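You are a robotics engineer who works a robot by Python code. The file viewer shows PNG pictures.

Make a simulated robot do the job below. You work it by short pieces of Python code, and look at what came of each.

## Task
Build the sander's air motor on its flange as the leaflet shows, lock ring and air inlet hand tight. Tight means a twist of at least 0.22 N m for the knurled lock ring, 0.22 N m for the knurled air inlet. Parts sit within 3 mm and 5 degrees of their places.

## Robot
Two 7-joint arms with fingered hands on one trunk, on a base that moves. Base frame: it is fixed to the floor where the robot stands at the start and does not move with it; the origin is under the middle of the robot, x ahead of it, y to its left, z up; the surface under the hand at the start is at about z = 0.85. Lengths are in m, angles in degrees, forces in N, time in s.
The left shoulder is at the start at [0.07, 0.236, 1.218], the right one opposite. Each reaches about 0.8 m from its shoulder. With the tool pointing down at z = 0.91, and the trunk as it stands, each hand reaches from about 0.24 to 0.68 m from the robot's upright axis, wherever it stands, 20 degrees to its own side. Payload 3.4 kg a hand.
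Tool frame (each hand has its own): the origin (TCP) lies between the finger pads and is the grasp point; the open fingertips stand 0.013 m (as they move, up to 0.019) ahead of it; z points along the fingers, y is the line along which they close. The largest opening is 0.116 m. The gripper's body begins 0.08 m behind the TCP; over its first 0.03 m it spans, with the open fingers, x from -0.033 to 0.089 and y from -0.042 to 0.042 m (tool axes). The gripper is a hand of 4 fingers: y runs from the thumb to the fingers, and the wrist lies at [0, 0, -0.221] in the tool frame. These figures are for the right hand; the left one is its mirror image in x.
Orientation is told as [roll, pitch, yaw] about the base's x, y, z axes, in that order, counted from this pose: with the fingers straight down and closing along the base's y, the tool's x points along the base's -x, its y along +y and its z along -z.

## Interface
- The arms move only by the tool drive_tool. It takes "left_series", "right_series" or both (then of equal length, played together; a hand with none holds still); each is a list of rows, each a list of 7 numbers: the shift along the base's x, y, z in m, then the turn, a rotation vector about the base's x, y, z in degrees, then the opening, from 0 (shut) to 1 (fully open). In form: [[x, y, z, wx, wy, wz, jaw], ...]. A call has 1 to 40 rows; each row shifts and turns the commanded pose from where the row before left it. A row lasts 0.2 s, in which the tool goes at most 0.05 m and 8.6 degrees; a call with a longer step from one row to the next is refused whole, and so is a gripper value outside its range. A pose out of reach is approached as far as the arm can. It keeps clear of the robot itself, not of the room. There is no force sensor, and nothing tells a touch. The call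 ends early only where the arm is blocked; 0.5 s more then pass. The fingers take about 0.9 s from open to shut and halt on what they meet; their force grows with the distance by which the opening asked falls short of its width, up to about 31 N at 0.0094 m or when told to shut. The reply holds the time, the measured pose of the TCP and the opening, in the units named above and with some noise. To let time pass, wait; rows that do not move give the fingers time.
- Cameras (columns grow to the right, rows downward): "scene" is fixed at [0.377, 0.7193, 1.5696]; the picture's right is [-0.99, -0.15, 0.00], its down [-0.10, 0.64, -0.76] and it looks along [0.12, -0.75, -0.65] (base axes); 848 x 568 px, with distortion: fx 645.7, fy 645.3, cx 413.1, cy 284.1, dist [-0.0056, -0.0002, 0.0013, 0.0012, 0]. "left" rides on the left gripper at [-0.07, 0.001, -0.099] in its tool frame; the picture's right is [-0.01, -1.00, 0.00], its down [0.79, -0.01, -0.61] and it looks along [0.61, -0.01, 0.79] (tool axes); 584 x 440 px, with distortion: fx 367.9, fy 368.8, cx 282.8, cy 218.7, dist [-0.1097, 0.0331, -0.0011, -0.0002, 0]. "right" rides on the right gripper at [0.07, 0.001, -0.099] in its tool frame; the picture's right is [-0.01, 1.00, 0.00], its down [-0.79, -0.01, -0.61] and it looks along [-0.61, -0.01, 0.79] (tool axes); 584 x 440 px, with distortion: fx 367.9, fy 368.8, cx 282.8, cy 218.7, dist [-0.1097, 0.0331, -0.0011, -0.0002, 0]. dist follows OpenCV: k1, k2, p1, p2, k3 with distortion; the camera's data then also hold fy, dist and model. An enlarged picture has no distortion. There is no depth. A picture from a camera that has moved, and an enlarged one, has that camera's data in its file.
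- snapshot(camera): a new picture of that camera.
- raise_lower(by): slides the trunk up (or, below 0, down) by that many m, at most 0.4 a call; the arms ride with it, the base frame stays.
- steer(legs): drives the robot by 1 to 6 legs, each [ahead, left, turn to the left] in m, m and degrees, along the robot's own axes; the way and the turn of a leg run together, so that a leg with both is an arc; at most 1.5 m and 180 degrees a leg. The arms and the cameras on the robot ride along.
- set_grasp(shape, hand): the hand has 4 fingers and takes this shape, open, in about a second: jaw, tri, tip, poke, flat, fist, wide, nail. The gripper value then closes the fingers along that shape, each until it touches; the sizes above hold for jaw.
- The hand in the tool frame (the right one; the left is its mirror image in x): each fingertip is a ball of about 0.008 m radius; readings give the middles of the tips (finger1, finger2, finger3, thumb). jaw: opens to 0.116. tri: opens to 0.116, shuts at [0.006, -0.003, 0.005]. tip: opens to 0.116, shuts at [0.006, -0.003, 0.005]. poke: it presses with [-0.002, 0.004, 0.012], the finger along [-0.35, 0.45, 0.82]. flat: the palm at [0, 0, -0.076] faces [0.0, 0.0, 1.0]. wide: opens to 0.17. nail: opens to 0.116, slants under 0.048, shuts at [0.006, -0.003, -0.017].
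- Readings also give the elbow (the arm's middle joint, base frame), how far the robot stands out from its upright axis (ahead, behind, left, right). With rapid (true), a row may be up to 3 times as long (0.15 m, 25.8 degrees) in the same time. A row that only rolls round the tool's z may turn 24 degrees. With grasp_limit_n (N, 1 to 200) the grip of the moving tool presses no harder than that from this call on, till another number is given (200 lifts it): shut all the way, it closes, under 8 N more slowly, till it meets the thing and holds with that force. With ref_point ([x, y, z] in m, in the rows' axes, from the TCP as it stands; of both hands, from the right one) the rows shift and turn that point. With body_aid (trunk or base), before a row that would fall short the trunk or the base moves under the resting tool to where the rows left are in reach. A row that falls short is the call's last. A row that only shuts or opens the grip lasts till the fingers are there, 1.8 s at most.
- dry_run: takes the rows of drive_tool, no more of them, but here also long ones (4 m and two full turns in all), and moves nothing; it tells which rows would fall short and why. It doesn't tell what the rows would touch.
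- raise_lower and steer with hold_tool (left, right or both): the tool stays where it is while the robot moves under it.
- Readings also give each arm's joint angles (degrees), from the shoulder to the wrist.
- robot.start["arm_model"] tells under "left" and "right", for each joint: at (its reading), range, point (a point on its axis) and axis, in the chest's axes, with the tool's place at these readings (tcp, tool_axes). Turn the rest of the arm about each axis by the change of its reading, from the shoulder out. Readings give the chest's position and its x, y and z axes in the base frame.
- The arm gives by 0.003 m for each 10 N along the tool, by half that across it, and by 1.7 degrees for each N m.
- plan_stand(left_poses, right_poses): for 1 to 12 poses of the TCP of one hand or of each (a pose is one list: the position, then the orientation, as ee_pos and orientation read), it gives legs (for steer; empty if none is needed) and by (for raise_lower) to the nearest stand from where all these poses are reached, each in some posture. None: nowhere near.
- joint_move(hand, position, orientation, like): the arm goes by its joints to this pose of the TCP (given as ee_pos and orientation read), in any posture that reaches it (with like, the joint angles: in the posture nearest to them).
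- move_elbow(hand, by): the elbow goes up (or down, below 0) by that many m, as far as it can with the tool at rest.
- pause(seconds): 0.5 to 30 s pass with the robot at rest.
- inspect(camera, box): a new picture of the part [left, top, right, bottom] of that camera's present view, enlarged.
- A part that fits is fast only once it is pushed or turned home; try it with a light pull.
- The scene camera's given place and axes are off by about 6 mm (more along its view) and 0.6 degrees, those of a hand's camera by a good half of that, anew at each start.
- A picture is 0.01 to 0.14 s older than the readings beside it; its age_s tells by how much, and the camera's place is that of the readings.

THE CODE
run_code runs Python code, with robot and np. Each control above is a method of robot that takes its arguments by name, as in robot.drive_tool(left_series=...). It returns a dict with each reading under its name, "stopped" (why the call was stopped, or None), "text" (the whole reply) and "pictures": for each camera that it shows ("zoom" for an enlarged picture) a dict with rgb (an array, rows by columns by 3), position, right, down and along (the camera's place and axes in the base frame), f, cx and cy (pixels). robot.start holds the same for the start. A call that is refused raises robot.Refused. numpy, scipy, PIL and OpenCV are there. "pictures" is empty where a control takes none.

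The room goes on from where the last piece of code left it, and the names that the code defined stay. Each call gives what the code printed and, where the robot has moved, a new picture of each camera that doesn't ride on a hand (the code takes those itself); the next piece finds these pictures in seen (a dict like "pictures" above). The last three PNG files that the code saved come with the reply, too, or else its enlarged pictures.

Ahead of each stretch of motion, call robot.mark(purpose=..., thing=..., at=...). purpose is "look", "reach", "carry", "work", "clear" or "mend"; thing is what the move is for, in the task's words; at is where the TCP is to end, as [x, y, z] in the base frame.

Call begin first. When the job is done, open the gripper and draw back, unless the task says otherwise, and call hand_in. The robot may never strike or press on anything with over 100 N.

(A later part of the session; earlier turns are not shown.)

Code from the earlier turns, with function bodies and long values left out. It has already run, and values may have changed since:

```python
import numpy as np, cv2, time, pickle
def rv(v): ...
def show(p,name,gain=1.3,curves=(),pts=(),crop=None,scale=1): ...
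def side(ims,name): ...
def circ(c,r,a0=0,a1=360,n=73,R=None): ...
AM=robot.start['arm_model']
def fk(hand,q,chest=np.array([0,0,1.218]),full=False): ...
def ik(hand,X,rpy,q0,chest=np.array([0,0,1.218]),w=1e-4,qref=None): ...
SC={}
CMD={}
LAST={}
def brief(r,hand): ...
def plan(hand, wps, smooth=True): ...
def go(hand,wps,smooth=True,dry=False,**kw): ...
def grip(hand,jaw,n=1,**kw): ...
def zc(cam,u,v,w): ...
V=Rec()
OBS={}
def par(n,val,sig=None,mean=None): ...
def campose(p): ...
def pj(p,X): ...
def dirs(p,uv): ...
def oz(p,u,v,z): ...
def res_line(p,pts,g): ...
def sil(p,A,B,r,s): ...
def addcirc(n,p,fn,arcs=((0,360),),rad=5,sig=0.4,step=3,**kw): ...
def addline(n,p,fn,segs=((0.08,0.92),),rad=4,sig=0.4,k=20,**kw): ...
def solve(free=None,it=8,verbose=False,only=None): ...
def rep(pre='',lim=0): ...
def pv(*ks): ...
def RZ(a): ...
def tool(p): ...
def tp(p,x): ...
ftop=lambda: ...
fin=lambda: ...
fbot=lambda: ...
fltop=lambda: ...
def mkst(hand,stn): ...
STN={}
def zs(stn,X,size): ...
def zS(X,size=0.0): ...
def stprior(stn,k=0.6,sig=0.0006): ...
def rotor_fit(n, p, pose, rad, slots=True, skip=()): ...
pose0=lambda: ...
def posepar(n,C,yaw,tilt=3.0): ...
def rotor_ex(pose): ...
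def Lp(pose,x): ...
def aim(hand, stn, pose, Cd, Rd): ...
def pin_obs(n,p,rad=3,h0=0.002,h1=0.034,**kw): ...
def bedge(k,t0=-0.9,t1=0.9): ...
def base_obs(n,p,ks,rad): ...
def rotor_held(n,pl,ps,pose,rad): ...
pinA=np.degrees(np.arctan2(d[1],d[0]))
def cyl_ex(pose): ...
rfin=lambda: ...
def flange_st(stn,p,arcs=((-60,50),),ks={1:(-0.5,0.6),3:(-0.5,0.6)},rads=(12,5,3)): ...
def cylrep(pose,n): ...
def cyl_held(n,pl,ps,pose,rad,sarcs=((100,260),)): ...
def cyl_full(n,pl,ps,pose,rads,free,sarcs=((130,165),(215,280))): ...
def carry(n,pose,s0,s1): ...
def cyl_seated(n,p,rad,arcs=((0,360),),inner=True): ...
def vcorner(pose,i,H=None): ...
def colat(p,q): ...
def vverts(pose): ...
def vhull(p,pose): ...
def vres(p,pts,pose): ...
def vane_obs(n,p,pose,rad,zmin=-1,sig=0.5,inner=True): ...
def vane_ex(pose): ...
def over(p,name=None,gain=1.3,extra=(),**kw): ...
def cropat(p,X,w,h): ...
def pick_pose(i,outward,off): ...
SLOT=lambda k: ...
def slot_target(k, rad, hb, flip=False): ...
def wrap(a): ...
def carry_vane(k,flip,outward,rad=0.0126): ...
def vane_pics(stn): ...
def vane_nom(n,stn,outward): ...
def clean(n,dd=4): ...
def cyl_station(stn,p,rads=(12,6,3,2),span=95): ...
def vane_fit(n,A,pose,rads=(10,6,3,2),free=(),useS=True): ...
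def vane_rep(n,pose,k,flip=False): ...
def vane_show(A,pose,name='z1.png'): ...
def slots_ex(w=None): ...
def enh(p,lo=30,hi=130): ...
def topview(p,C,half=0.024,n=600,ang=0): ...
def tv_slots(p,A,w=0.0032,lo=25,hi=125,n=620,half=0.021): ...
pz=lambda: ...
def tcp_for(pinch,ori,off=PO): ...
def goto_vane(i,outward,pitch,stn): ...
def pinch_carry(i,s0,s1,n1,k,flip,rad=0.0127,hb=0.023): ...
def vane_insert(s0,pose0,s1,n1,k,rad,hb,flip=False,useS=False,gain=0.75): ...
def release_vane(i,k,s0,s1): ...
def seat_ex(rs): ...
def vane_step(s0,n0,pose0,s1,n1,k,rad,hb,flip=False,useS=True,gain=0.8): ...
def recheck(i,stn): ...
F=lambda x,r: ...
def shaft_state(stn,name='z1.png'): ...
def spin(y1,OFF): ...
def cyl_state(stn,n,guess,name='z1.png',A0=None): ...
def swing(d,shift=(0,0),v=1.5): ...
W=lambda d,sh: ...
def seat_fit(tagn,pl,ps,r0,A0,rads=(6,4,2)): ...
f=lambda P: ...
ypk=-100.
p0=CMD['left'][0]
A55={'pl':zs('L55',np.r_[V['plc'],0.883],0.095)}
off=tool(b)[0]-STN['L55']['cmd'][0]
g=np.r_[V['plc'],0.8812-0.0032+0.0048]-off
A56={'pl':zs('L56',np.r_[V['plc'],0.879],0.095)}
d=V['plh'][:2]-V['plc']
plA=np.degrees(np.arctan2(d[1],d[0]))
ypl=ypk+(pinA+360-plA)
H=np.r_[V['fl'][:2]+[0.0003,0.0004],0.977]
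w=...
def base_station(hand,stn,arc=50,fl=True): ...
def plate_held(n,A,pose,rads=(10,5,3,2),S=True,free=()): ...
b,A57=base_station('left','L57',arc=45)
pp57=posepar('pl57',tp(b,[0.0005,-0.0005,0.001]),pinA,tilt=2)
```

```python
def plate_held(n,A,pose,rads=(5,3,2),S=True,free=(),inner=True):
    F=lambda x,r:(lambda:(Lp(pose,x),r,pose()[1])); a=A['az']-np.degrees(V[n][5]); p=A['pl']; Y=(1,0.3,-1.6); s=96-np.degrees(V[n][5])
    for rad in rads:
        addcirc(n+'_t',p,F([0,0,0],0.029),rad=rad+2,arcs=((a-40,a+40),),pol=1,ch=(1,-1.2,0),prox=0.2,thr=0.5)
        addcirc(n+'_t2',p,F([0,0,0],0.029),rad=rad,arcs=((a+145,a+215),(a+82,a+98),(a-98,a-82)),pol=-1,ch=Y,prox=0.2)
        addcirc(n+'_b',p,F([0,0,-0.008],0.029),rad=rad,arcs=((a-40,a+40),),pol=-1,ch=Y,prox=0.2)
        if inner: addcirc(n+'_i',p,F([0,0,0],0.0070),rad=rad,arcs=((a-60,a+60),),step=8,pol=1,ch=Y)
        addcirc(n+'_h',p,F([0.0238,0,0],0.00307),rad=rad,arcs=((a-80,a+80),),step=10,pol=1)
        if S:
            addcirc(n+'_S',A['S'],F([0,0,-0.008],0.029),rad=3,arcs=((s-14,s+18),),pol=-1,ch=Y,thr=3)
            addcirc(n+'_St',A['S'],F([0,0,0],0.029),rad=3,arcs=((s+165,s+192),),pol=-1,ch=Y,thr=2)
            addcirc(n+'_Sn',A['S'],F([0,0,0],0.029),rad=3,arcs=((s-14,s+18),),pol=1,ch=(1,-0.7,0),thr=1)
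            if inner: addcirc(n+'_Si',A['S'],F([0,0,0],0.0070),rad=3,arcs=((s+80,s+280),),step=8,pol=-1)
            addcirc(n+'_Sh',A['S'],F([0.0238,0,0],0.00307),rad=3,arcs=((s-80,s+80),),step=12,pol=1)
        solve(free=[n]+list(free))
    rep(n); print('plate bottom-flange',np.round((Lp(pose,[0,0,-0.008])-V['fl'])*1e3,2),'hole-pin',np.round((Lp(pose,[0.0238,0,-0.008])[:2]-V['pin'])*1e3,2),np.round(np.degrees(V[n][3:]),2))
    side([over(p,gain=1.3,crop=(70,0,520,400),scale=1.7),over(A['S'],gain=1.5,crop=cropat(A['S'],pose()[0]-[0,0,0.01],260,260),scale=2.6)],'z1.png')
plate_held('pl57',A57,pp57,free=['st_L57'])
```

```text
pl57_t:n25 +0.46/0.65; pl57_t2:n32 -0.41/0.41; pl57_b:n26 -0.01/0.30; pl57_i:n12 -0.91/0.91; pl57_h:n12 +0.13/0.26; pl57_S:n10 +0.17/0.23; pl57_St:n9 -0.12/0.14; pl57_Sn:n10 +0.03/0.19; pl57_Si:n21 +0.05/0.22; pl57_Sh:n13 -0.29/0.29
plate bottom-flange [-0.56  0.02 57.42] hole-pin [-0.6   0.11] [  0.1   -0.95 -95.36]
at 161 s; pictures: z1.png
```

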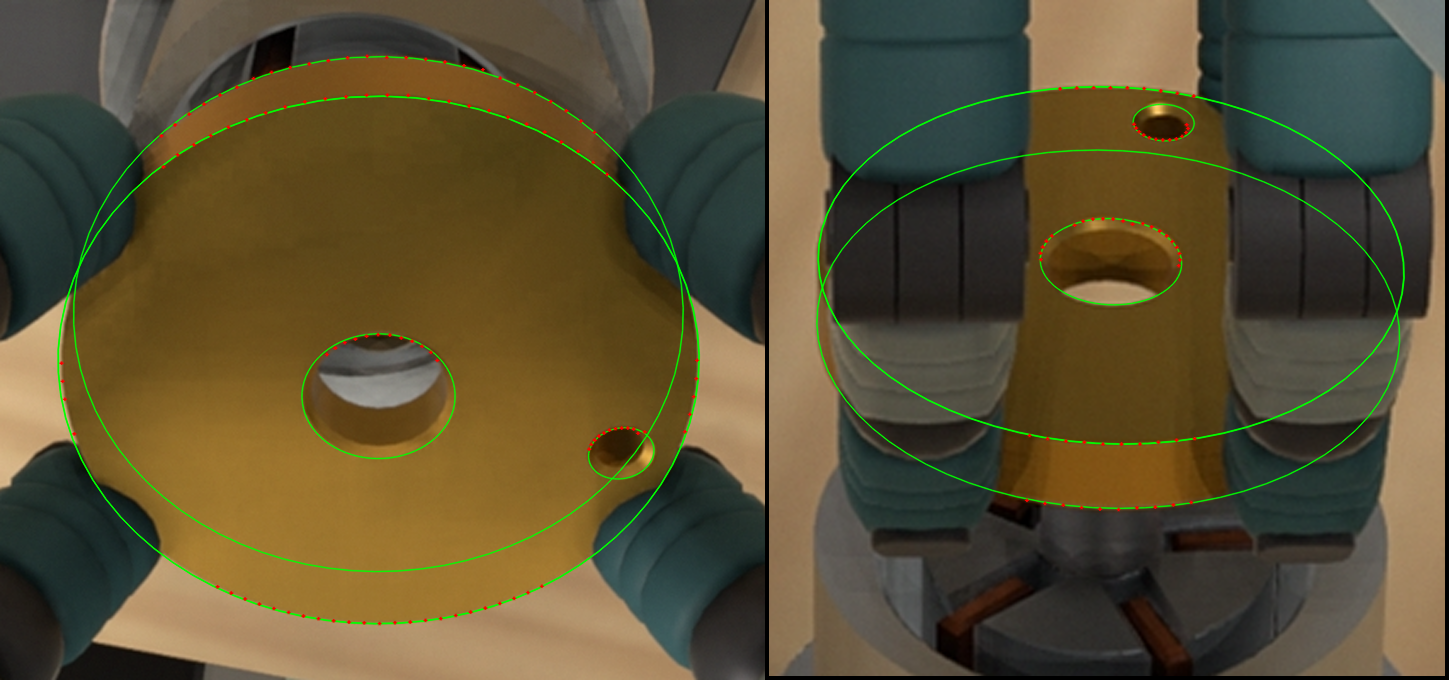

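```python
Xc,oc=aim('left','L57',pp57,V['fl']+[-0.0002,-0.0004,0.041+0.008],RZ(np.radians(pinA))); print(Xc,oc)
r=go('left',[(Xc+[0,0,0.012],oc,0,0.0025,0.6),(Xc,oc,0,0.003)])
b,A58=base_station('left','L58',arc=45)
A58['pl']=zs('L58',tp(b,[0,0,0.004]),0.09); A58['S']=zS(V['fl']+[0,0,0.04])
pp58=carry('pl58',pp57,'L57','L58'); print(V['pl58'][:3]-V['fl'])
plate_held('pl58',A58,pp58,free=['st_L58'],inner=False)
```

```text
[ 0.469  -0.0651  0.9606] [0.0587 0.9505 9.8326]
t 162.6 stop None left pos [0.4681, -0.0644, 0.9606] ori [0.0, 0.9, 9.6] gap 0.0414 q [83.8, 1.4, -89.5, 72.6, -95.5, 88.6, -9.2]
   cmd [ 0.469  -0.0651  0.9606] [0.0587 0.9505 9.8326] 0.0 meas-cmd mm [-0.9  0.7  0. ] tips [[-0.0186, 0.0278, 0.0041], [0.0189, 0.0289, 0.0043], [0.0191, -0.0282, 0.006], [-0.0194, -0.0272, 0.0041]]
bs_L58_1:n25 +0.02/0.07; bs_L58_3:n19 -0.01/0.04
fl_top_L58:n30 -0.01/0.39
tool-cmd [-0.7   0.04  0.03]
[-0.0001 -0.      0.0494]
pl58_t:n25 -0.07/0.17; pl58_t2:n33 -0.08/0.15; pl58_b:n26 +0.05/0.11; pl58_h:n12 -0.04/0.20; pl58_S:n10 +0.14/0.17; pl58_St:n9 -0.12/0.12; pl58_Sn:n10 -0.09/0.11; pl58_Sh:n13 -0.40/0.40
plate bottom-flange [-0.07 -0.16 41.07] hole-pin [-0.22 -0.05] [  0.    -0.08 -95.64]
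at 163 s; pictures: scene, z1.png
```

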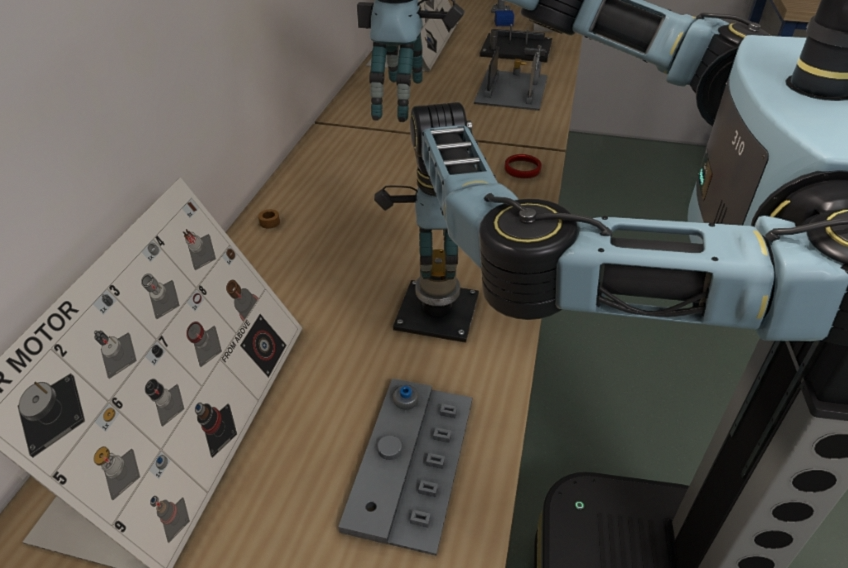

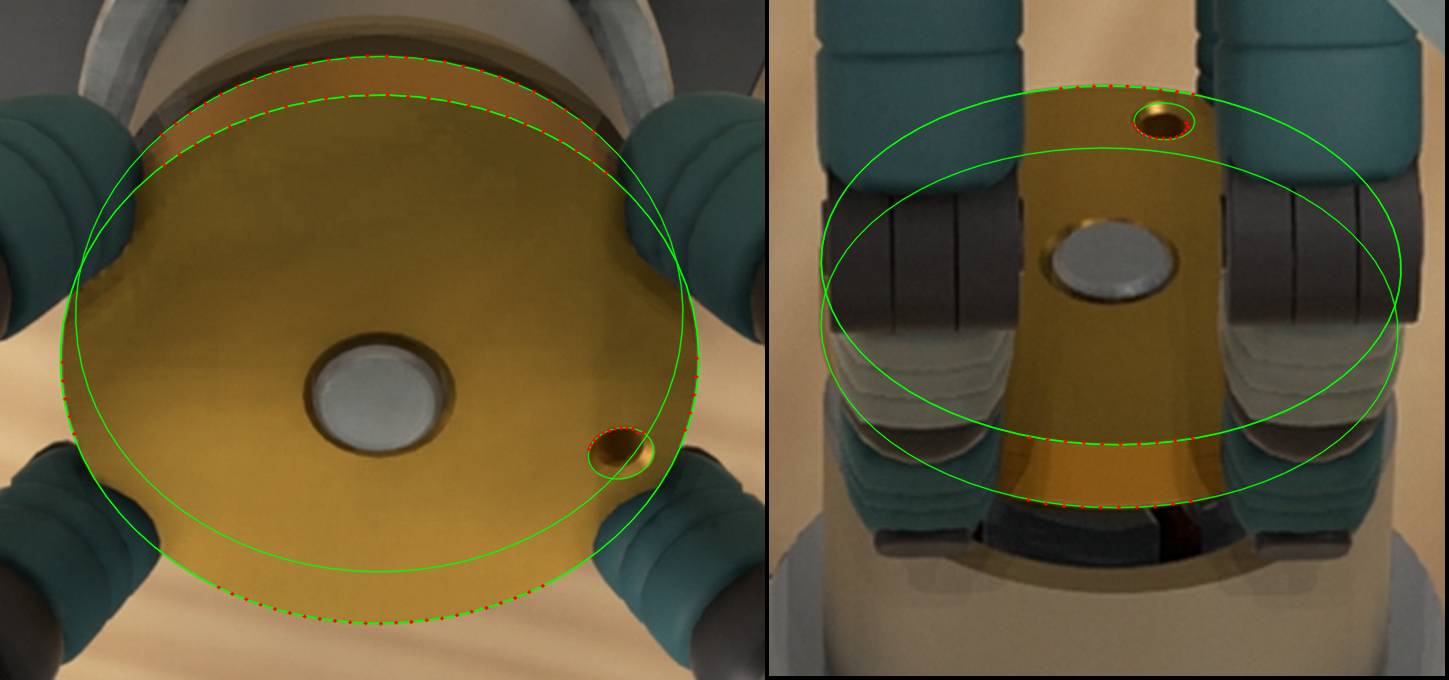

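```python
pos,rpy=aim('left','L58',pp58,V['fl']+[0,-0.0002,0.0388],RZ(np.radians(pinA)))
print(pos,rpy,CMD['left'])
pos[:2]=CMD['left'][0][:2]+0.7*(pos[:2]-CMD['left'][0][:2])
robot.mark(purpose='carry',thing='end plate',at=[float(v) for v in pos])
r=go('left',[(pos,rpy,None,0.003)])
b59,A59=base_station('left','L59')
A59['pl']=zs('L59',V['fl']+[0,0,0.038],0.10); A59['S']=zS(V['fl']+[0,0,0.03])
carry('pl59',pp58,'L58','L59')
print(V['pl59'])
pp59=lambda:(V['pl59'][:3],rv([V['pl59'][3],V['pl59'][4],0])@RZ(V['pl59'][5]))
print(pp58(),V['pl58'])
side([show(A59['pl'],None),show(A59['S'],None,crop=cropat(A59['S'],V['fl']+[0,0,0.03],500,440),gain=1.5)],'z1.png')
```

```text
[ 0.4691 -0.0651  0.9503] [ 0.0709  1.0258 10.3493] [array([ 0.469 , -0.0651,  0.9606]), array([0.0587, 0.9505, 9.8326]), 0.0]
t 163.9 stop None left pos [0.4689, -0.0666, 0.9509] ori [0.1, 0.7, 10.1] gap 0.0413 q [83.0, 1.2, -90.1, 72.1, -96.0, 87.8, -9.0]
   cmd [ 0.4691 -0.0651  0.9503] [ 0.0709  1.0258 10.3493] 0.0 meas-cmd mm [-0.2 -1.5  0.6] tips [[-0.0186, 0.0278, 0.0041], [0.0189, 0.0289, 0.0043], [0.0191, -0.0282, 0.006], [-0.0194, -0.0272, 0.0041]]
bs_L59_1:n24 +0.03/0.06; bs_L59_3:n18 -0.08/0.08
fl_top_L59:n33 -0.01/0.27
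tool-cmd [-0.63 -0.17  1.14]
[ 0.4681 -0.0655  0.9498  0.0016  0.0002 -1.6599]
(array([ 0.4681, -0.0652,  0.9591]), array([[-0.0983,  0.9952, -0.0013],
       [-0.9952, -0.0983, -0.    ],
       [-0.0001,  0.0013,  1.    ]])) [ 0.4681 -0.0652  0.9591  0.     -0.0013 -1.6693]
at 164 s; pictures: scene, z1.png
```

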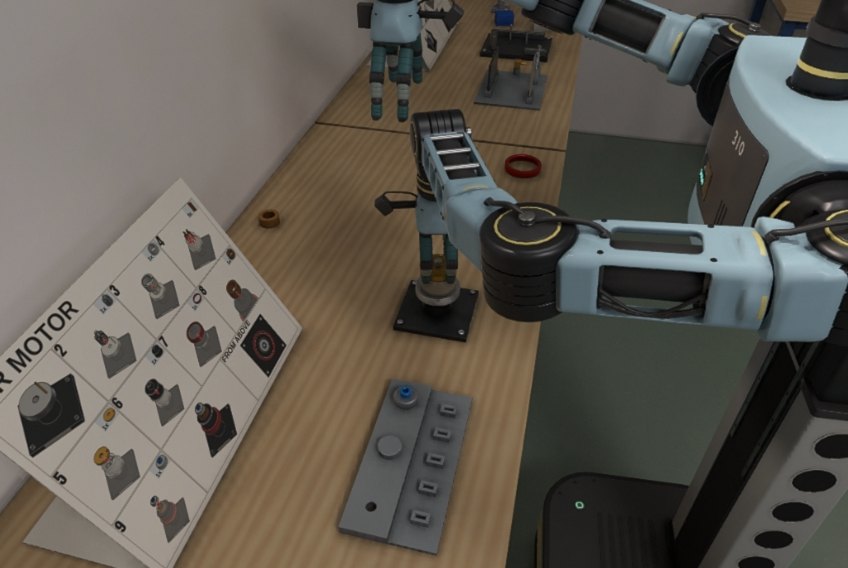

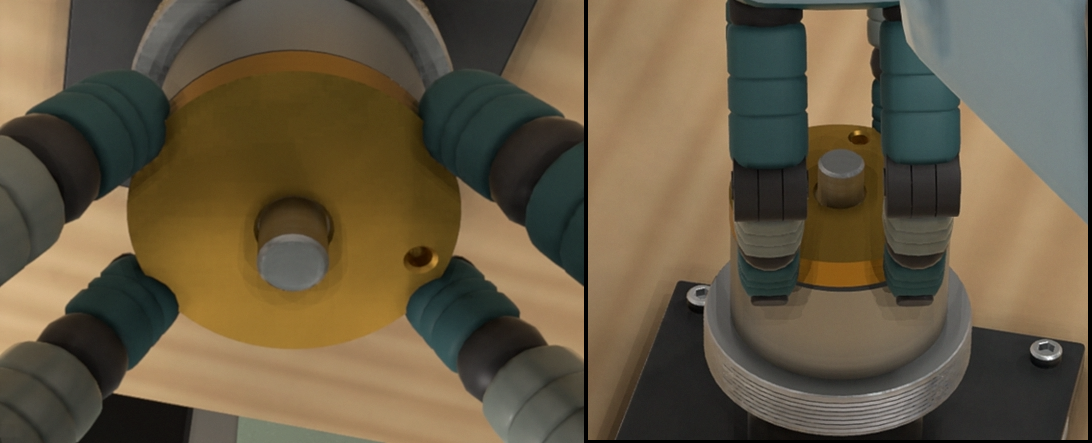

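```python
plate_held('pl59',A59,pp59,rads=(8,5,3,2))
print(V['pl59'], 'bottom above flange',(V['pl59'][2]-V['plt'][0]-V['fl'][2])*1e3, 'off',(V['pl59'][:2]-V['fl'][:2])*1e3, np.degrees(V['pl59'][3:]))
side([over(A59['pl'],None),over(A59['S'],None,crop=cropat(A59['S'],V['fl']+[0,0,0.025],300,260),gain=1.5,scale=2)],'z1.png')
```

```text
pl59_t:n24 -0.10/0.22; pl59_t2:n33 -0.23/0.23; pl59_b:n26 +0.26/0.27; pl59_i:n15 +0.26/0.58; pl59_h:n12 -0.09/0.15; pl59_S:n10 +0.19/0.21; pl59_St:n9 -0.22/0.22; pl59_Sn:n10 -0.19/0.24; pl59_Si:n12 -1.57/2.54; pl59_Sh:n13 -0.41/0.41
plate bottom-flange [-0.26 -0.4  31.56] hole-pin [-0.1  -0.33] [ -0.08   0.22 -94.88]
[ 0.468  -0.0655  0.9496 -0.0014  0.0038 -1.656 ] bottom above flange 31.424452434016036 off [-0.2299 -0.3906] [ -0.0781   0.2184 -94.8832]
at 164 s; pictures: z1.png
```

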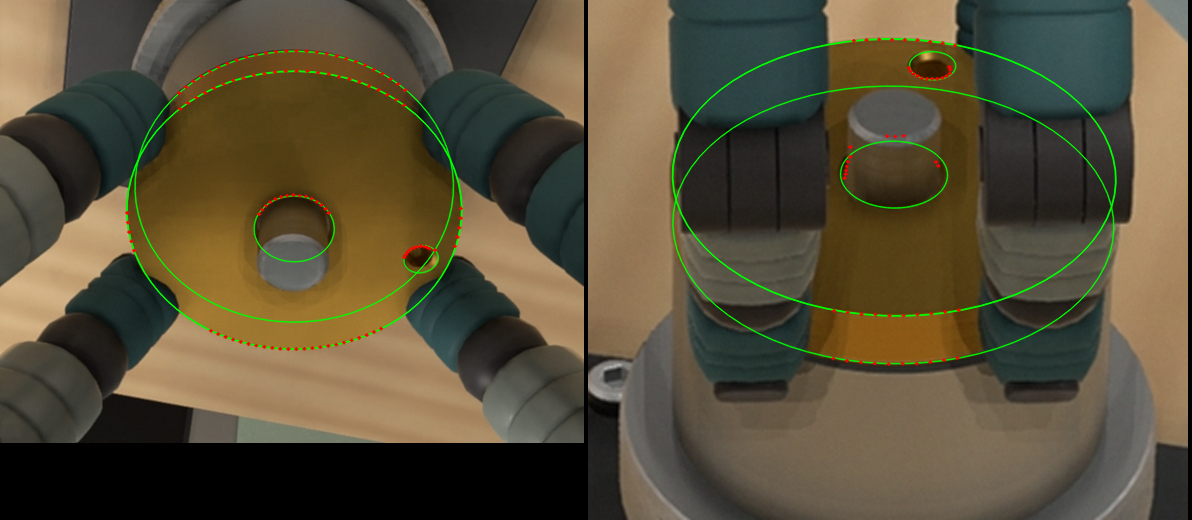

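```python
c=CMD['left'][0].copy()
r=go('left',[(c+[0,0,-0.0012],None,None,0.002)],smooth=False)
robot.mark(purpose='clear',thing='end plate',at=[float(v) for v in c+[0,0,0.06]])
r=go('left',[(None,None,0.42,0.01),(None,None,0.62,0.01)],smooth=False)
b60,A60=base_station('left','L60')
A60['pl']=zs('L60',V['fl']+[0,0,0.038],0.10); A60['S']=zS(V['fl']+[0,0,0.03])
par('pl60',V['pl59']-[0,0,0.0013,0,0,0],[0.002]*3+[0.02,0.02,0.05])
pp60=lambda:(V['pl60'][:3],rv([V['pl60'][3],V['pl60'][4],0])@RZ(V['pl60'][5]))
plate_held('pl60',A60,pp60,rads=(6,4,3,2))
side([over(A60['pl'],None),over(A60['S'],None,crop=cropat(A60['S'],V['fl']+[0,0,0.025],300,260),gain=1.5,scale=2)],'z1.png')
```

```text
t 164.3 stop None left pos [0.4688, -0.0656, 0.9506] ori [0.1, 0.7, 10.1] gap 0.0413 q [82.9, 1.2, -90.2, 72.1, -96.1, 87.7, -9.0]
   cmd [ 0.4691 -0.0651  0.9491] [ 0.0709  1.0258 10.3493] 0.0 meas-cmd mm [-0.3 -0.5  1.5] tips [[-0.0186, 0.0278, 0.0041], [0.0189, 0.0289, 0.0043], [0.0191, -0.0282, 0.006], [-0.0194, -0.0272, 0.0041]]
t 165.9 stop None left pos [0.4693, -0.065, 0.9486] ori [0.2, 0.7, 10.1] gap 0.0709 q [82.8, 1.2, -90.2, 72.0, -96.1, 87.6, -9.0]
   cmd [ 0.4691 -0.0651  0.9491] [ 0.0709  1.0258 10.3493] 0.62 meas-cmd mm [ 0.2  0.1 -0.5] tips [[-0.0189, 0.0433, 0.0039], [0.0183, 0.0439, 0.0055], [0.0192, -0.0437, 0.0043], [-0.018, -0.0441, 0.0035]]
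bs_L60_1:n22 +0.09/0.12; bs_L60_2:n7 -0.04/0.04; bs_L60_3:n28 -0.02/0.05
fl_top_L60:n33 -0.03/0.28
tool-cmd [-0.71 -0.3   0.02]
pl60_t:n26 +0.05/0.22; pl60_t2:n33 -0.46/0.46; pl60_b:n26 +0.17/0.19; pl60_i:n15 +0.51/0.51; pl60_h:n14 +0.02/0.31; pl60_S:n10 -0.32/0.32; pl60_St:n9 +0.06/0.11; pl60_Sn:n10 -0.28/0.28; pl60_Si:n9 -1.96/2.19; pl60_Sh:n12 -1.12/1.12
plate bottom-flange [-0.28 -0.42 30.01] hole-pin [-0.19 -0.34] [ -0.21  -0.26 -95.05]
at 166 s; pictures: scene, z1.png
```

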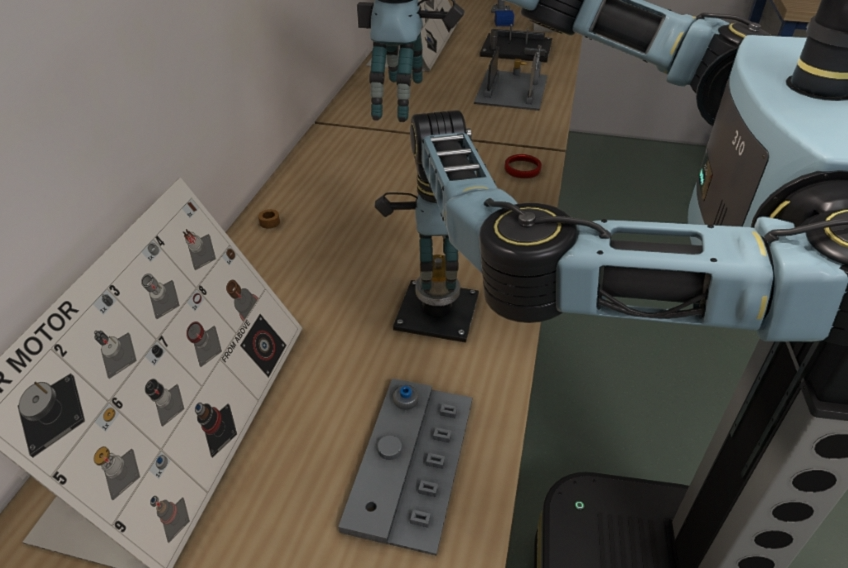

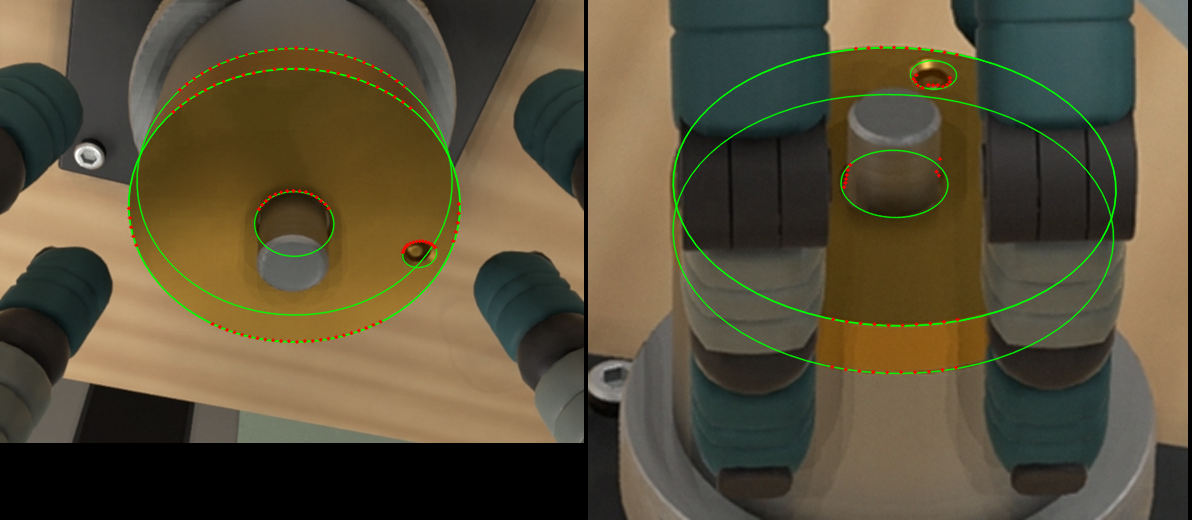

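```python
z1=zc('scene',200,345,150); z2=zc('scene',160,405,150); z3=zc('scene',235,290,142); z4=zc('scene',170,500,142); z5=zc('scene',245,385,190)
side([show(z2,None,gain=1.6,scale=0.9),show(z1,None,gain=1.6,scale=0.9)],'z1.png')
side([show(z3,None,gain=1.6,scale=0.7),show(z4,None,gain=1.6,scale=0.7),show(z5,None,gain=1.6,scale=0.7)],'z2.png')
side([show(SC[k],None,gain=1.6,scale=0.75) for k in('hous','ring','muf')],'z3.png')
print({k:('st' in SC[k]) for k in SC})
```

```text
{'rotor': True, 'plate': True, 'inlet': True, 'cyl': True, 'flange': True, 'v1': True, 'v2': True, 'v3': True, 'muf': True, 'hous': True, 'ring': True, 'flange2': True}
at 166 s; pictures: z1.png, z2.png, z3.png
```

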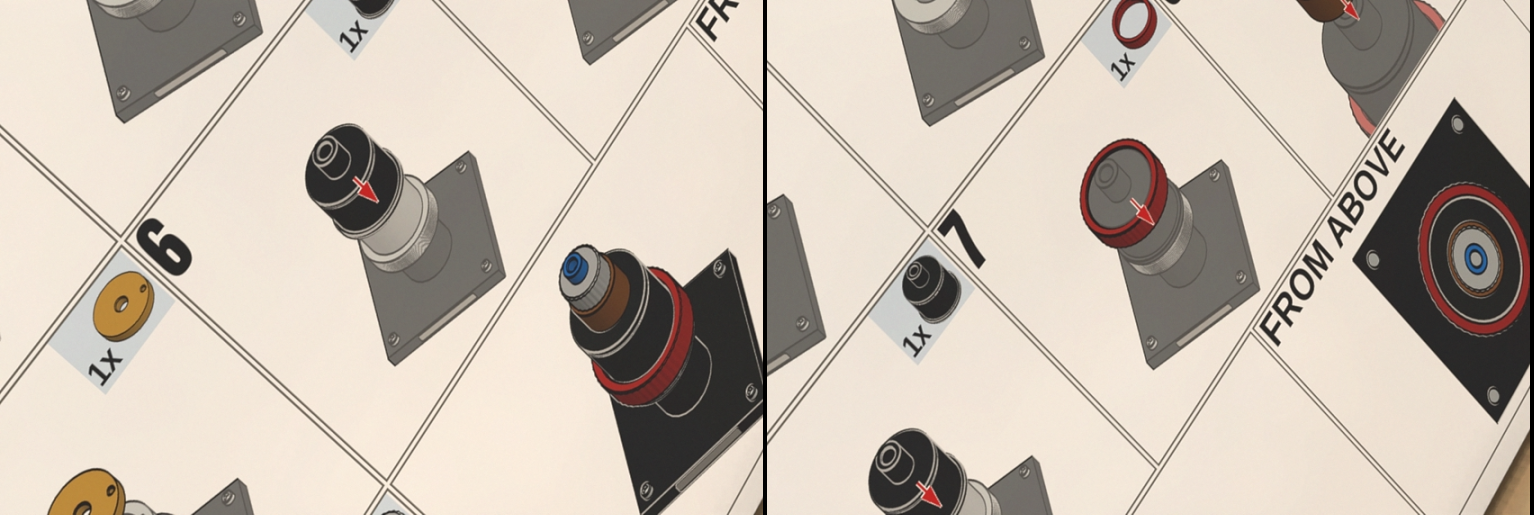

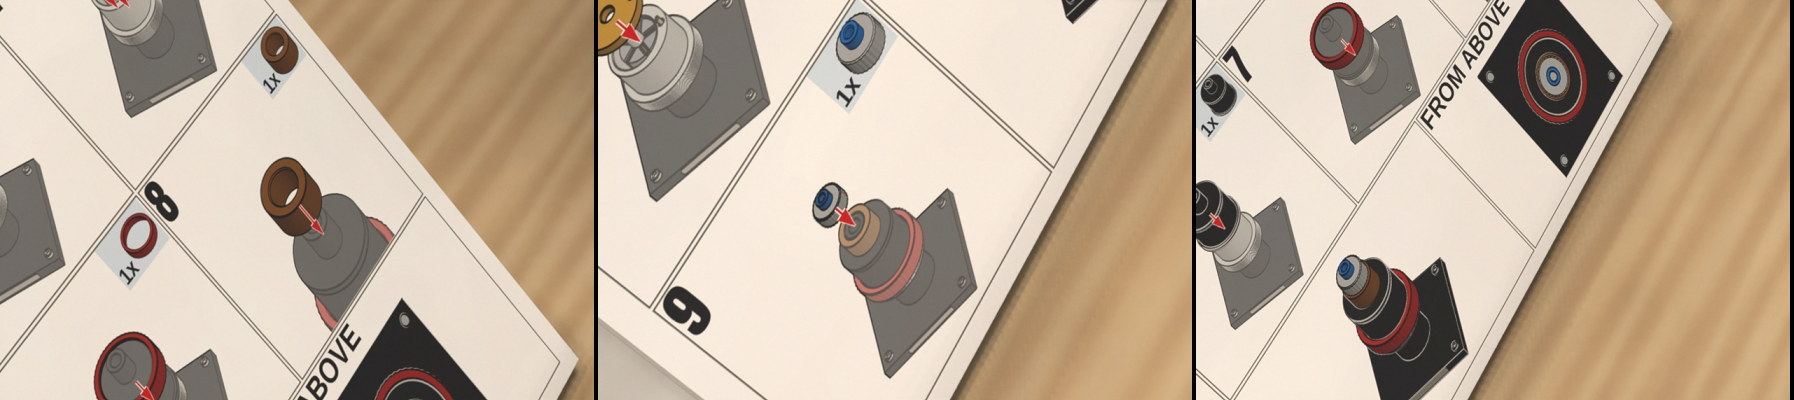

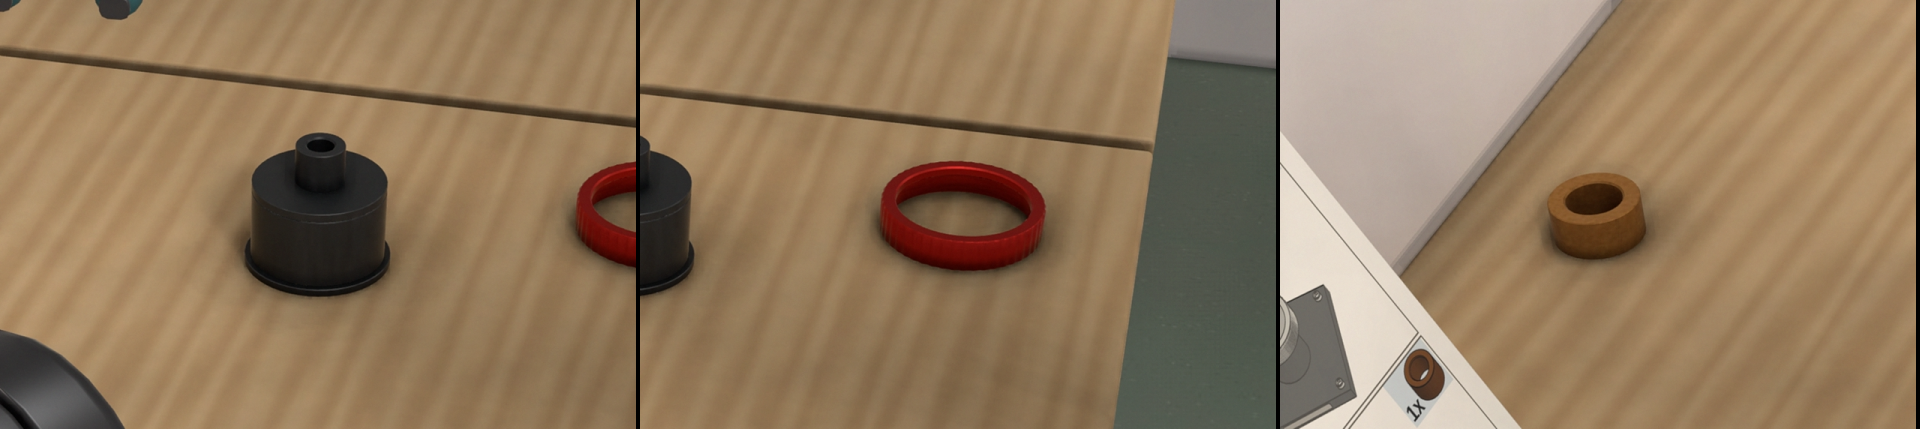

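```python
p=SC['hous']; k=1/0.75; zt=V['zt'][0]
def P3(p,u,v,z,x0=0): return oz(p,(u-x0)*k,v*k,z)
a=P3(p,246,255,zt+0.002);b=P3(p,390,259,zt+0.002); print('lip',(a+b)/2,np.linalg.norm(a-b)/2)
hc=(a+b)/2
def zfor(p,u,v,xy):
    o,d=dirs(p,[u,v]); d=d[0]; t=((np.array(xy)-o[:2])@d[:2])/(d[:2]@d[:2]); return o+t*d
print('top',zfor(p,320*k,182*k,hc[:2]),'neck',zfor(p,321*k,146*k,hc[:2]))
p=SC['ring']; a=P3(p,882,205,zt+0.016,640);b=P3(p,1045,208,zt+0.016,640); print('ring',(a+b)/2,np.linalg.norm(a-b)/2); rc=(a+b)/2
p=SC['muf']; a=P3(p,1548,202,zt+0.02,1280);b=P3(p,1641,196,zt+0.02,1280); print('muf',(a+b)/2,np.linalg.norm(a-b)/2); mc=(a+b)/2
par('ho',[hc[0],hc[1]]); par('hoD',[0.0352,0.033,0.0119,0.0065],[0.004]*4); par('hoH',[0.003,0.052,0.072],[0.002,0.01,0.01])
par('ri',rc[:2]); par('riD',[0.040,0.0335],[0.004]*2); par('riH',[0.016],[0.006])
par('mu',mc[:2]); par('muD',[0.02,0.0125],[0.004]*2); par('muH',[0.02],[0.006])
def ho_ex(C,R=np.eye(3)):
    D=V['hoD'];H=V['hoH']; return [circ(C+R@[0,0,h],r,R=R) for h,r in((0,D[0]),(H[0],D[0]),(H[1],D[1]),(H[1],D[2]),(H[2],D[2]),(H[2],D[3]))]
def ri_ex(C,R=np.eye(3)):
    D=V['riD'];H=V['riH']; return [circ(C+R@[0,0,h],r,R=R) for h,r in((0,D[0]),(H[0],D[0]),(H[0],D[1]))]
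def mu_ex(C,R=np.eye(3)):
    D=V['muD'];H=V['muH']; return [circ(C+R@[0,0,h],r,R=R) for h,r in((0,D[0]),(H[0],D[0]),(H[0],D[1]))]
def sh3():
    side([over(SC['hous'],gain=2,extra=ho_ex(np.r_[V['ho'],zt]),crop=cropat(SC['hous'],np.r_[V['ho'],zt+0.035],260,260),scale=2.3),over(SC['ring'],gain=1.6,extra=ri_ex(np.r_[V['ri'],zt]),crop=cropat(SC['ring'],np.r_[V['ri'],zt+0.01],260,260),scale=2.3),over(SC['muf'],gain=1.6,extra=mu_ex(np.r_[V['mu'],zt]),crop=cropat(SC['muf'],np.r_[V['mu'],zt+0.01],200,200),scale=3)],'z1.png')
sh3()
```

```text
lip [ 0.5048 -0.5022  0.8514] 0.035146615383505046
top [ 0.5049 -0.5022  0.8926] neck [ 0.5049 -0.5022  0.9119]
ring [ 0.3425 -0.5512  0.8654] 0.039754790884278746
muf [ 0.8296 -0.2711  0.8694] 0.020073621996027302
at 166 s; pictures: z1.png
```

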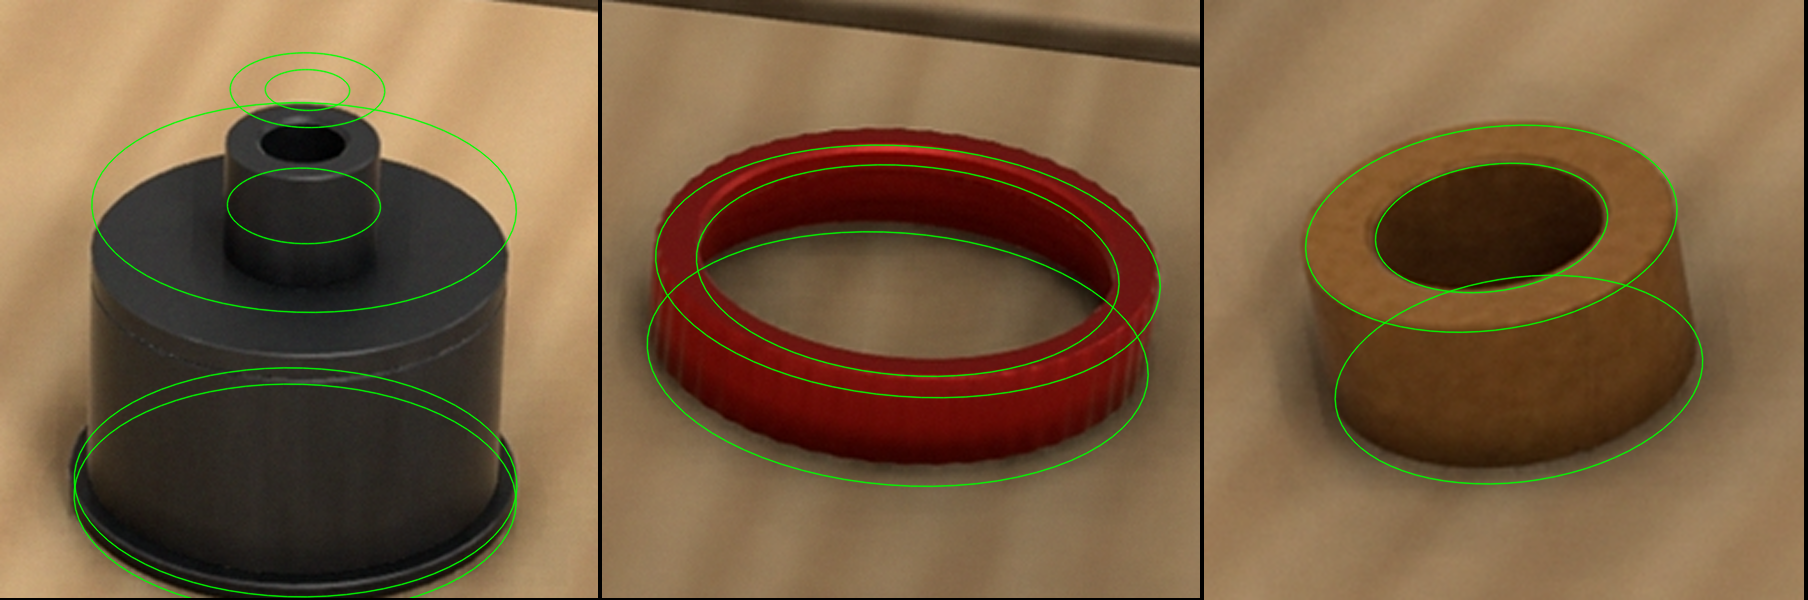

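```python
par('hoH',[0.003,0.0425,0.062],[0.001,0.01,0.01]); V['ho'][1]-=0.001; V['ri'][1]-=0.006; V['mu'][1]-=0.002; V['muH'][0]=0.018
def azof(p,C):
    o,_=campose(p); return np.degrees(np.arctan2(o[1]-C[1],o[0]-C[0]))
def ho_obs(n,p,pose,rad,which='all',span=85):
    C,R=pose(); o,_=campose(p); v=R.T@(o-C); az=np.degrees(np.arctan2(v[1],v[0]))
    F=lambda hi,di:(lambda:(Lp(pose,[0,0,0 if hi is None else V['hoH'][hi]]),V['hoD'][di],pose()[1]))
    addcirc(n+'_b',p,F(None,0),arcs=((az-70,az+70),),rad=rad,pol=1)
    addcirc(n+'_t',p,F(1,1),arcs=((az+100,az+150),(az+210,az+260)),rad=rad,pol=1,ch=(1,0.6,0))
    addcirc(n+'_tn',p,F(1,1),arcs=((az-60,az+60),),rad=min(rad,3),pol=-1,thr=0.5,sig=1.0)
    addcirc(n+'_n',p,F(2,2),arcs=((az+110,az+250),),rad=rad,pol=1,step=8,ch=(1,0.6,0))
    addcirc(n+'_i',p,F(2,3),rad=min(rad,4),pol=1,step=12,thr=0.7)
    for s_ in(-1,1):
        addline(n+f'_s{s_}',p,lambda s_=s_:sil(p,Lp(pose,[0,0,0.016]),Lp(pose,[0,0,0.037]),V['hoD'][1],s_),rad=rad)
poseH0=lambda:(np.r_[V['ho'],V['zt'][0]],np.eye(3)); poseR0=lambda:(np.r_[V['ri'],V['zt'][0]],np.eye(3)); poseM0=lambda:(np.r_[V['mu'],V['zt'][0]],np.eye(3))
for rad in(8,5,3,2):
    ho_obs('hoS',SC['hous'],poseH0,rad)
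    p=SC['ring']; az=azof(p,V['ri'])
    addcirc('riS_b',p,lambda:(Lp(poseR0,[0,0,0]),V['riD'][0]),arcs=((az-75,az+75),),rad=rad,pol=1,ch=(0,1,0))
    addcirc('riS_t',p,lambda:(Lp(poseR0,[0,0,V['riH'][0]]),V['riD'][0]),arcs=((az+100,az+260),),rad=rad,pol=1,ch=(0,1,0))
    addcirc('riS_i',p,lambda:(Lp(poseR0,[0,0,V['riH'][0]]),V['riD'][1]),arcs=((az-60,az+60),),rad=rad,pol=-1,ch=(0,1,0))
    p=SC['muf']; az=azof(p,V['mu'])
    addcirc('muS_b',p,lambda:(Lp(poseM0,[0,0,0]),V['muD'][0]),arcs=((az-75,az+75),),rad=rad,pol=1,ch=(0,0.5,1),step=5)
    addcirc('muS_t',p,lambda:(Lp(poseM0,[0,0,V['muH'][0]]),V['muD'][0]),arcs=((az+100,az+260),),rad=rad,pol=1,ch=(-0.3,0,1),step=5)
    addcirc('muS_i',p,lambda:(Lp(poseM0,[0,0,V['muH'][0]]),V['muD'][1]),arcs=((az-80,az+80),),rad=rad,pol=1,step=6)
    addcirc('muS_tn',p,lambda:(Lp(poseM0,[0,0,V['muH'][0]]),V['muD'][0]),arcs=((az-60,az+60),),rad=rad,pol=-1,step=6)
    solve(free=['ho','hoD','hoH','ri','riD','riH','mu','muD','muH'],only=['hoS','riS','muS'])
rep('hoS');rep('riS');rep('muS'); pv('ho','hoD','hoH','ri','riD','riH','mu','muD','muH'); sh3()
```

```text
hoS_b:n46 +0.01/0.05; hoS_t:n32 +0.18/0.18; hoS_tn:n40 +0.92/0.92; hoS_n:n17 +0.19/0.36; hoS_i:n30 -0.06/0.18; hoS_s-1:n20 +0.38/0.38; hoS_s1:n20 -0.12/0.12
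riS_b:n49 +0.01/0.16; riS_t:n53 +0.01/0.16; riS_i:n40 +0.03/0.07
muS_b:n30 -0.02/0.09; muS_t:n32 +0.06/0.23; muS_i:n26 +0.04/0.10; muS_tn:n20 +0.04/0.27
ho [ 505.46 -504.43] +- [0.06 0.36]
hoD [35.41 32.48 12.4   6.38] +- [0.26 0.06 0.14 0.08]
hoH [ 3.   42.74 61.54] +- [1.   0.22 0.21]
ri [ 342.77 -557.25] +- [0.07 0.24]
riD [39.44 34.02] +- [0.16 0.19]
riH [15.99] +- [0.25]
mu [ 831.26 -273.84] +- [0.07 0.12]
muD [20.08 12.72] +- [0.05 0.08]
muH [18.47] +- [0.09]
at 166 s; pictures: z1.png
```

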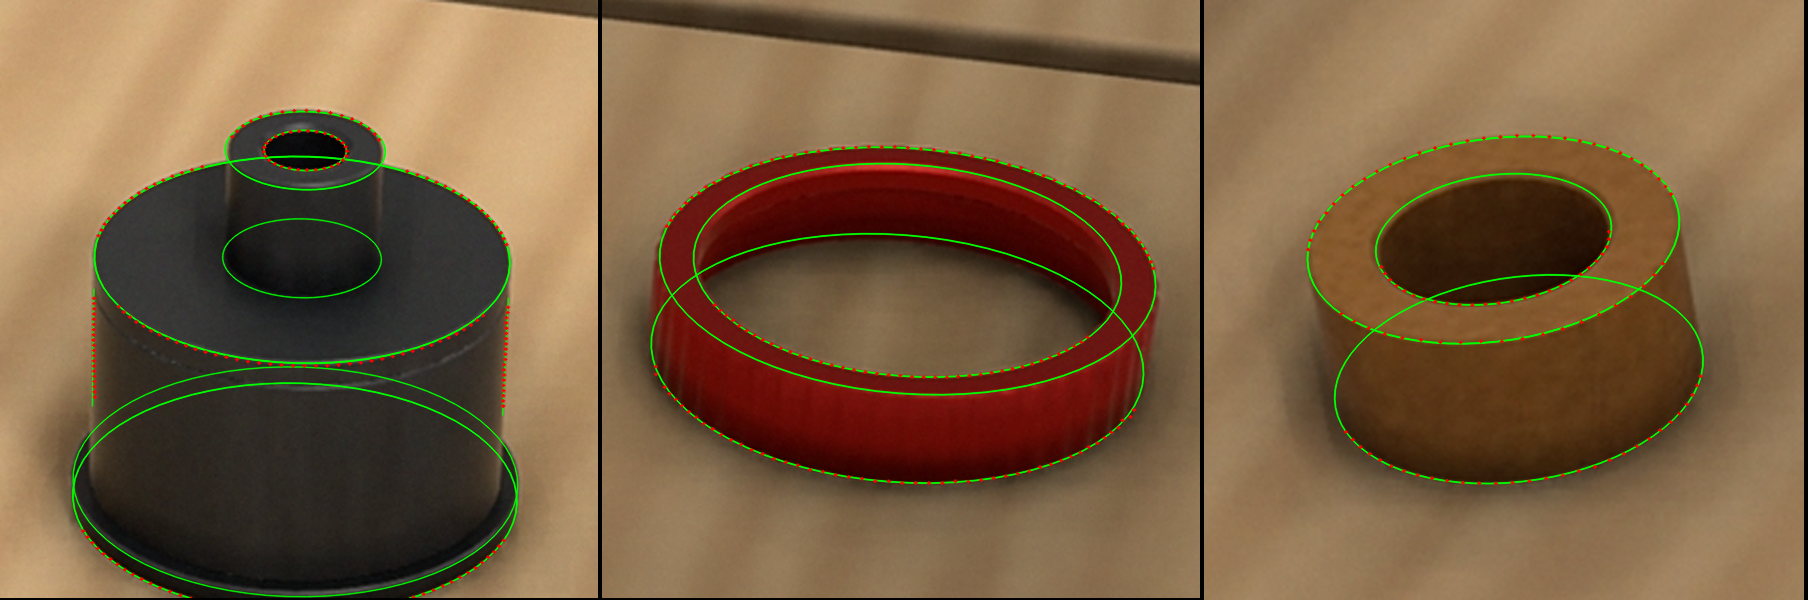

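```python
print({k:v for k,v in LAST.items() if 'tips' not in k})
X,R,P_,Ax=fk('right',LAST['right_joint angles'],full=True); print(X,P_,np.linalg.norm(P_[3]-P_[1]),np.linalg.norm(P_[5]-P_[3]))
print(AM['right']['range'])
for nm,pose in(('hous',[0.505,-0.504,0.875,0,0,0]),('ring',[0.343,-0.557,0.864,0,0,0]),('muf',[0.831,-0.274,0.865,0,0,0])):
    print(nm,robot.plan_stand(right_poses=[pose])['text'][:400])
print(robot.plan_stand(right_poses=[[0.831,-0.274,0.865,0,0,0],[0.468,-0.065,0.97,0,0,0],[0.468,-0.065,1.02,0,0,0]])['text'][:400])
```

```text
{'stopped': None, 'time': 165.9, 'left_ee_pos': [0.4693, -0.065, 0.9486], 'left_orientation': [0.2, 0.7, 10.1], 'left_finger_gap': 0.0709, 'left_shape': 'jaw', 'left_joint angles': [82.8, 1.2, -90.2, 72.0, -96.1, 87.6, -9.0], 'left_elbow': [0.3416, 0.2123, 1.1873], 'right_ee_pos': [0.5456, -0.1672, 1.1835], 'right_orientation': [0.1, -0.1, -0.1], 'right_finger_gap': 0.1158, 'right_shape': 'jaw', 'right_joint angles': [100.4, 26.6, -71.3, 68.4, -89.8, 115.0, 133.4], 'right_elbow': [0.3201, -0.3368, 1.2784], 'trunk travel left (down, up)': [-0.73, 0.21], 'robot x, y, heading': [0.0003, -0.0028, -0.0], 'stands out': [0.595, 0.263, 0.29, 0.409], 'chest position': [0.0047, -0.0012, 1.2239], 'chest axes': [[1.0, 0.0, -0.0034], [0.0, 1.0, 0.0008], [0.0034, -0.0008, 1.0]], "left joints allow a turn about the tool's z of": [160.0, -180.0]}
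[ 0.5376 -0.167   1.1821] [[ 0.0668 -0.1698  1.2182]
 [ 0.0668 -0.2367  1.2181]
 [ 0.1389 -0.2735  1.2316]
 [ 0.3175 -0.335   1.2741]
 [ 0.4009 -0.2954  1.3156]
 [ 0.5365 -0.1669  1.4035]
 [ 0.5367 -0.167   1.3485]] 0.27502017279565566 0.30488014843041195
[[-66.0, 170.0], [-23.0, 147.0], [-147.0, 147.0], [2.0, 144.0], [-164.0, 164.0], [-115.0, 115.0], [-172.0, 172.0]]
hous legs: [[0.075, 0.0, 0.0]]
by: 0.0
ring legs: []
by: 0.0
muf legs: [[0.3, 0.0, 0.0]]
by: -0.1
legs: [[0.225, -0.15, 0.0], [0.0, 0.0, 30.0]]
by: 0.0
at 166 s; pictures: scene
```

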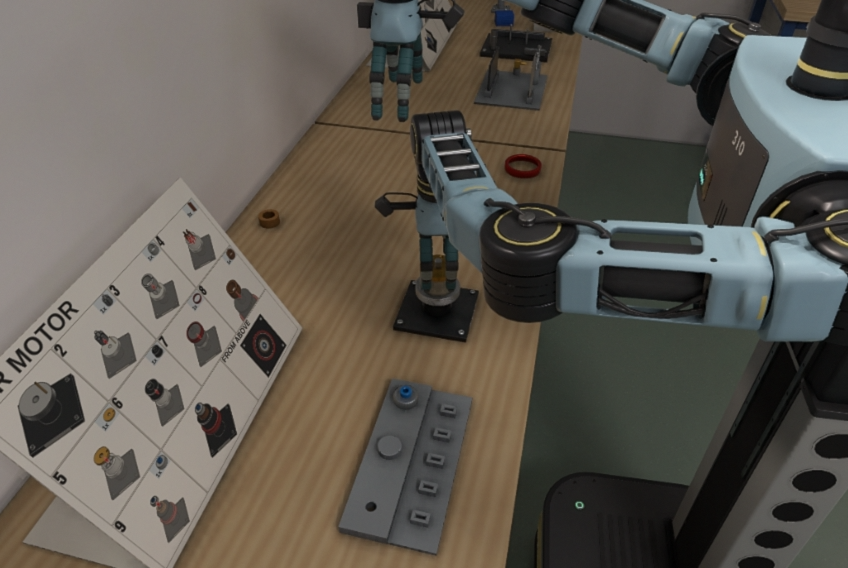

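```python
CH=np.array([0.005,0,1.2205])
qR=np.array(LAST['right_joint angles'],float)
qn=np.array([70,10,-70,70,-90,80,0.])
for nm,X in(('hous',[0.505,-0.504,0.875]),('hous up',[0.505,-0.504,0.97]),('ring',[0.343,-0.557,0.864]),('ring up',[0.343,-0.557,0.98]),('fl',[0.468,-0.065,0.935]),('fl up',[0.468,-0.065,1.03])):
    for yaw in(0,90,180,-90):
        best=None
        for q7 in(-120,0,120):
            q0=qn.copy(); q0[6]=q7
            q,e=ik('right',np.array(X),[0,0,yaw],q0,chest=CH,qref=np.r_[qn[:6],q7])
            if best is None or e<best[1]-1e-5: best=(q,e)
        print(nm,yaw,np.round(best[0]),round(best[1]*1e3,1))
```

```text
hous 0 [ 61.  62. -70.  62. -99.  79.  88.] 0.0
hous 90 [ 61.  62. -69.  62. -99.  79.  -2.] 0.0
hous 180 [ 63.  63. -72.  62. -98.  79. -92.] 0.0
hous -90 [  38.   50.  -23.   62. -127.   94.  172.] 0.0
hous up 0 [ 70.  66. -67.  68. -99.  92.  90.] 0.0
hous up 90 [  69.   66.  -66.   68. -100.   92.    0.] 0.0
hous up 180 [ 71.  67. -68.  68. -98.  91. -90.] 0.0
hous up -90 [  44.   50.  -15.   68. -131.  109.  172.] 0.0
ring 0 [ 58.  96. -85.  92. -88.  63.  86.] 0.0
ring 90 [ 58.  96. -85.  92. -88.  63.  -4.] 0.0
ring 180 [ 58.  96. -85.  92. -88.  63. -94.] 0.0
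ring -90 [-19. 109. -26.  92. -67.  47. 172.] 0.0
ring up 0 [ 69. 103. -76.  99. -87.  83.  86.] 0.0
ring up 90 [ 69. 103. -76.  99. -87.  83.  -4.] 0.0
ring up 180 [ 69. 103. -77.  99. -87.  83. -94.] 0.0
ring up -90 [ 13. 115. -39.  99. -67.  64. 172.] 0.0
fl 0 [  56.   20.  -59.   94. -122.  107.  150.] 0.0
fl 90 [  46.   13.  -47.   94. -136.  115.   53.] 0.0
fl 180 [  67.   25.  -73.   94. -111.   98.  -25.] 0.0
fl -90 [  74.   26.  -82.   94. -104.   92. -114.] 0.0
fl up 0 [  74.   23.  -65.   95. -104.  109.  156.] 0.0
fl up 90 [  67.   20.  -57.   95. -111.  115.   64.] 0.0
fl up 180 [ 79.  25. -72.  95. -99. 104. -23.] 0.0
fl up -90 [  82.   26.  -76.   95.  -96.  102. -112.] 0.0
at 166 s; pictures: none, as the robot has not moved
```

```python
print(robot.start['right_ee_pos'],robot.start['right_orientation'])
CMD['right']=[np.array([0.5458,-0.1665,1.1838]),np.zeros(3),1.0]
def go2(wl,wr,dry=False,dl=0,dr=0,**kw):
    rl,kl=plan('left',wl); rr,kr=plan('right',wr)
    rl=[[0]*6+[float(CMD['left'][2])]]*dl+rl; rr=[[0]*6+[float(CMD['right'][2])]]*dr+rr; n=max(len(rl),len(rr))
    rl+=[[0]*6+[rl[-1][6]]]*(n-len(rl)); rr+=[[0]*6+[rr[-1][6]]]*(n-len(rr))
    if dry:
        t=robot.dry_run(left_series=rl,right_series=rr)['text']; print(n,'rows:',t[:700]); return
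    r=robot.drive_tool(left_series=rl,right_series=rr,**kw)
    CMD['left']=[kl[:3].copy(),kl[3:6].copy(),float(kl[6])]; CMD['right']=[kr[:3].copy(),kr[3:6].copy(),float(kr[6])]
    brief(r,'left'); brief(r,'right'); return r
c=CMD['left'][0]
WL=[(c+[0,0,0.045],None,None,0.02),([0.35,0.17,1.0],[0,0,140],0.55,0.04,8.3)]
WR=[([0.505,-0.47,1.03],[0,0,10],0.95,0.035),([0.505,-0.504,0.965],[0,0,10],0.9,0.025)]
go2(WL,WR,dry=True)
qL=np.array(LAST['left_joint angles'],float)
print(ik('left',np.array([0.35,0.17,1.0]),[0,0,140],np.r_[qL[:6],100],chest=CH))
```

```text
[0.546, -0.1664, 1.1838] [0.1, -0.1, -0.1]
20 rows: every row is in reach
left fingertips at the last pose, as now bent (base frame): [[0.307, 0.149, 0.996], [0.335, 0.124, 0.995], [0.392, 0.191, 0.995], [0.364, 0.215, 0.996]]
right fingertips at the last pose, as now bent (base frame): [[0.473, -0.442, 0.961], [0.51, -0.436, 0.961], [0.533, -0.566, 0.961], [0.496, -0.572, 0.961]]
(array([ 85.7278,  58.5119, -85.6608, 132.6172, -91.0098,  92.0363, 123.9997]), np.float64(3.0512017311039535e-06))
at 166 s; pictures: scene
```

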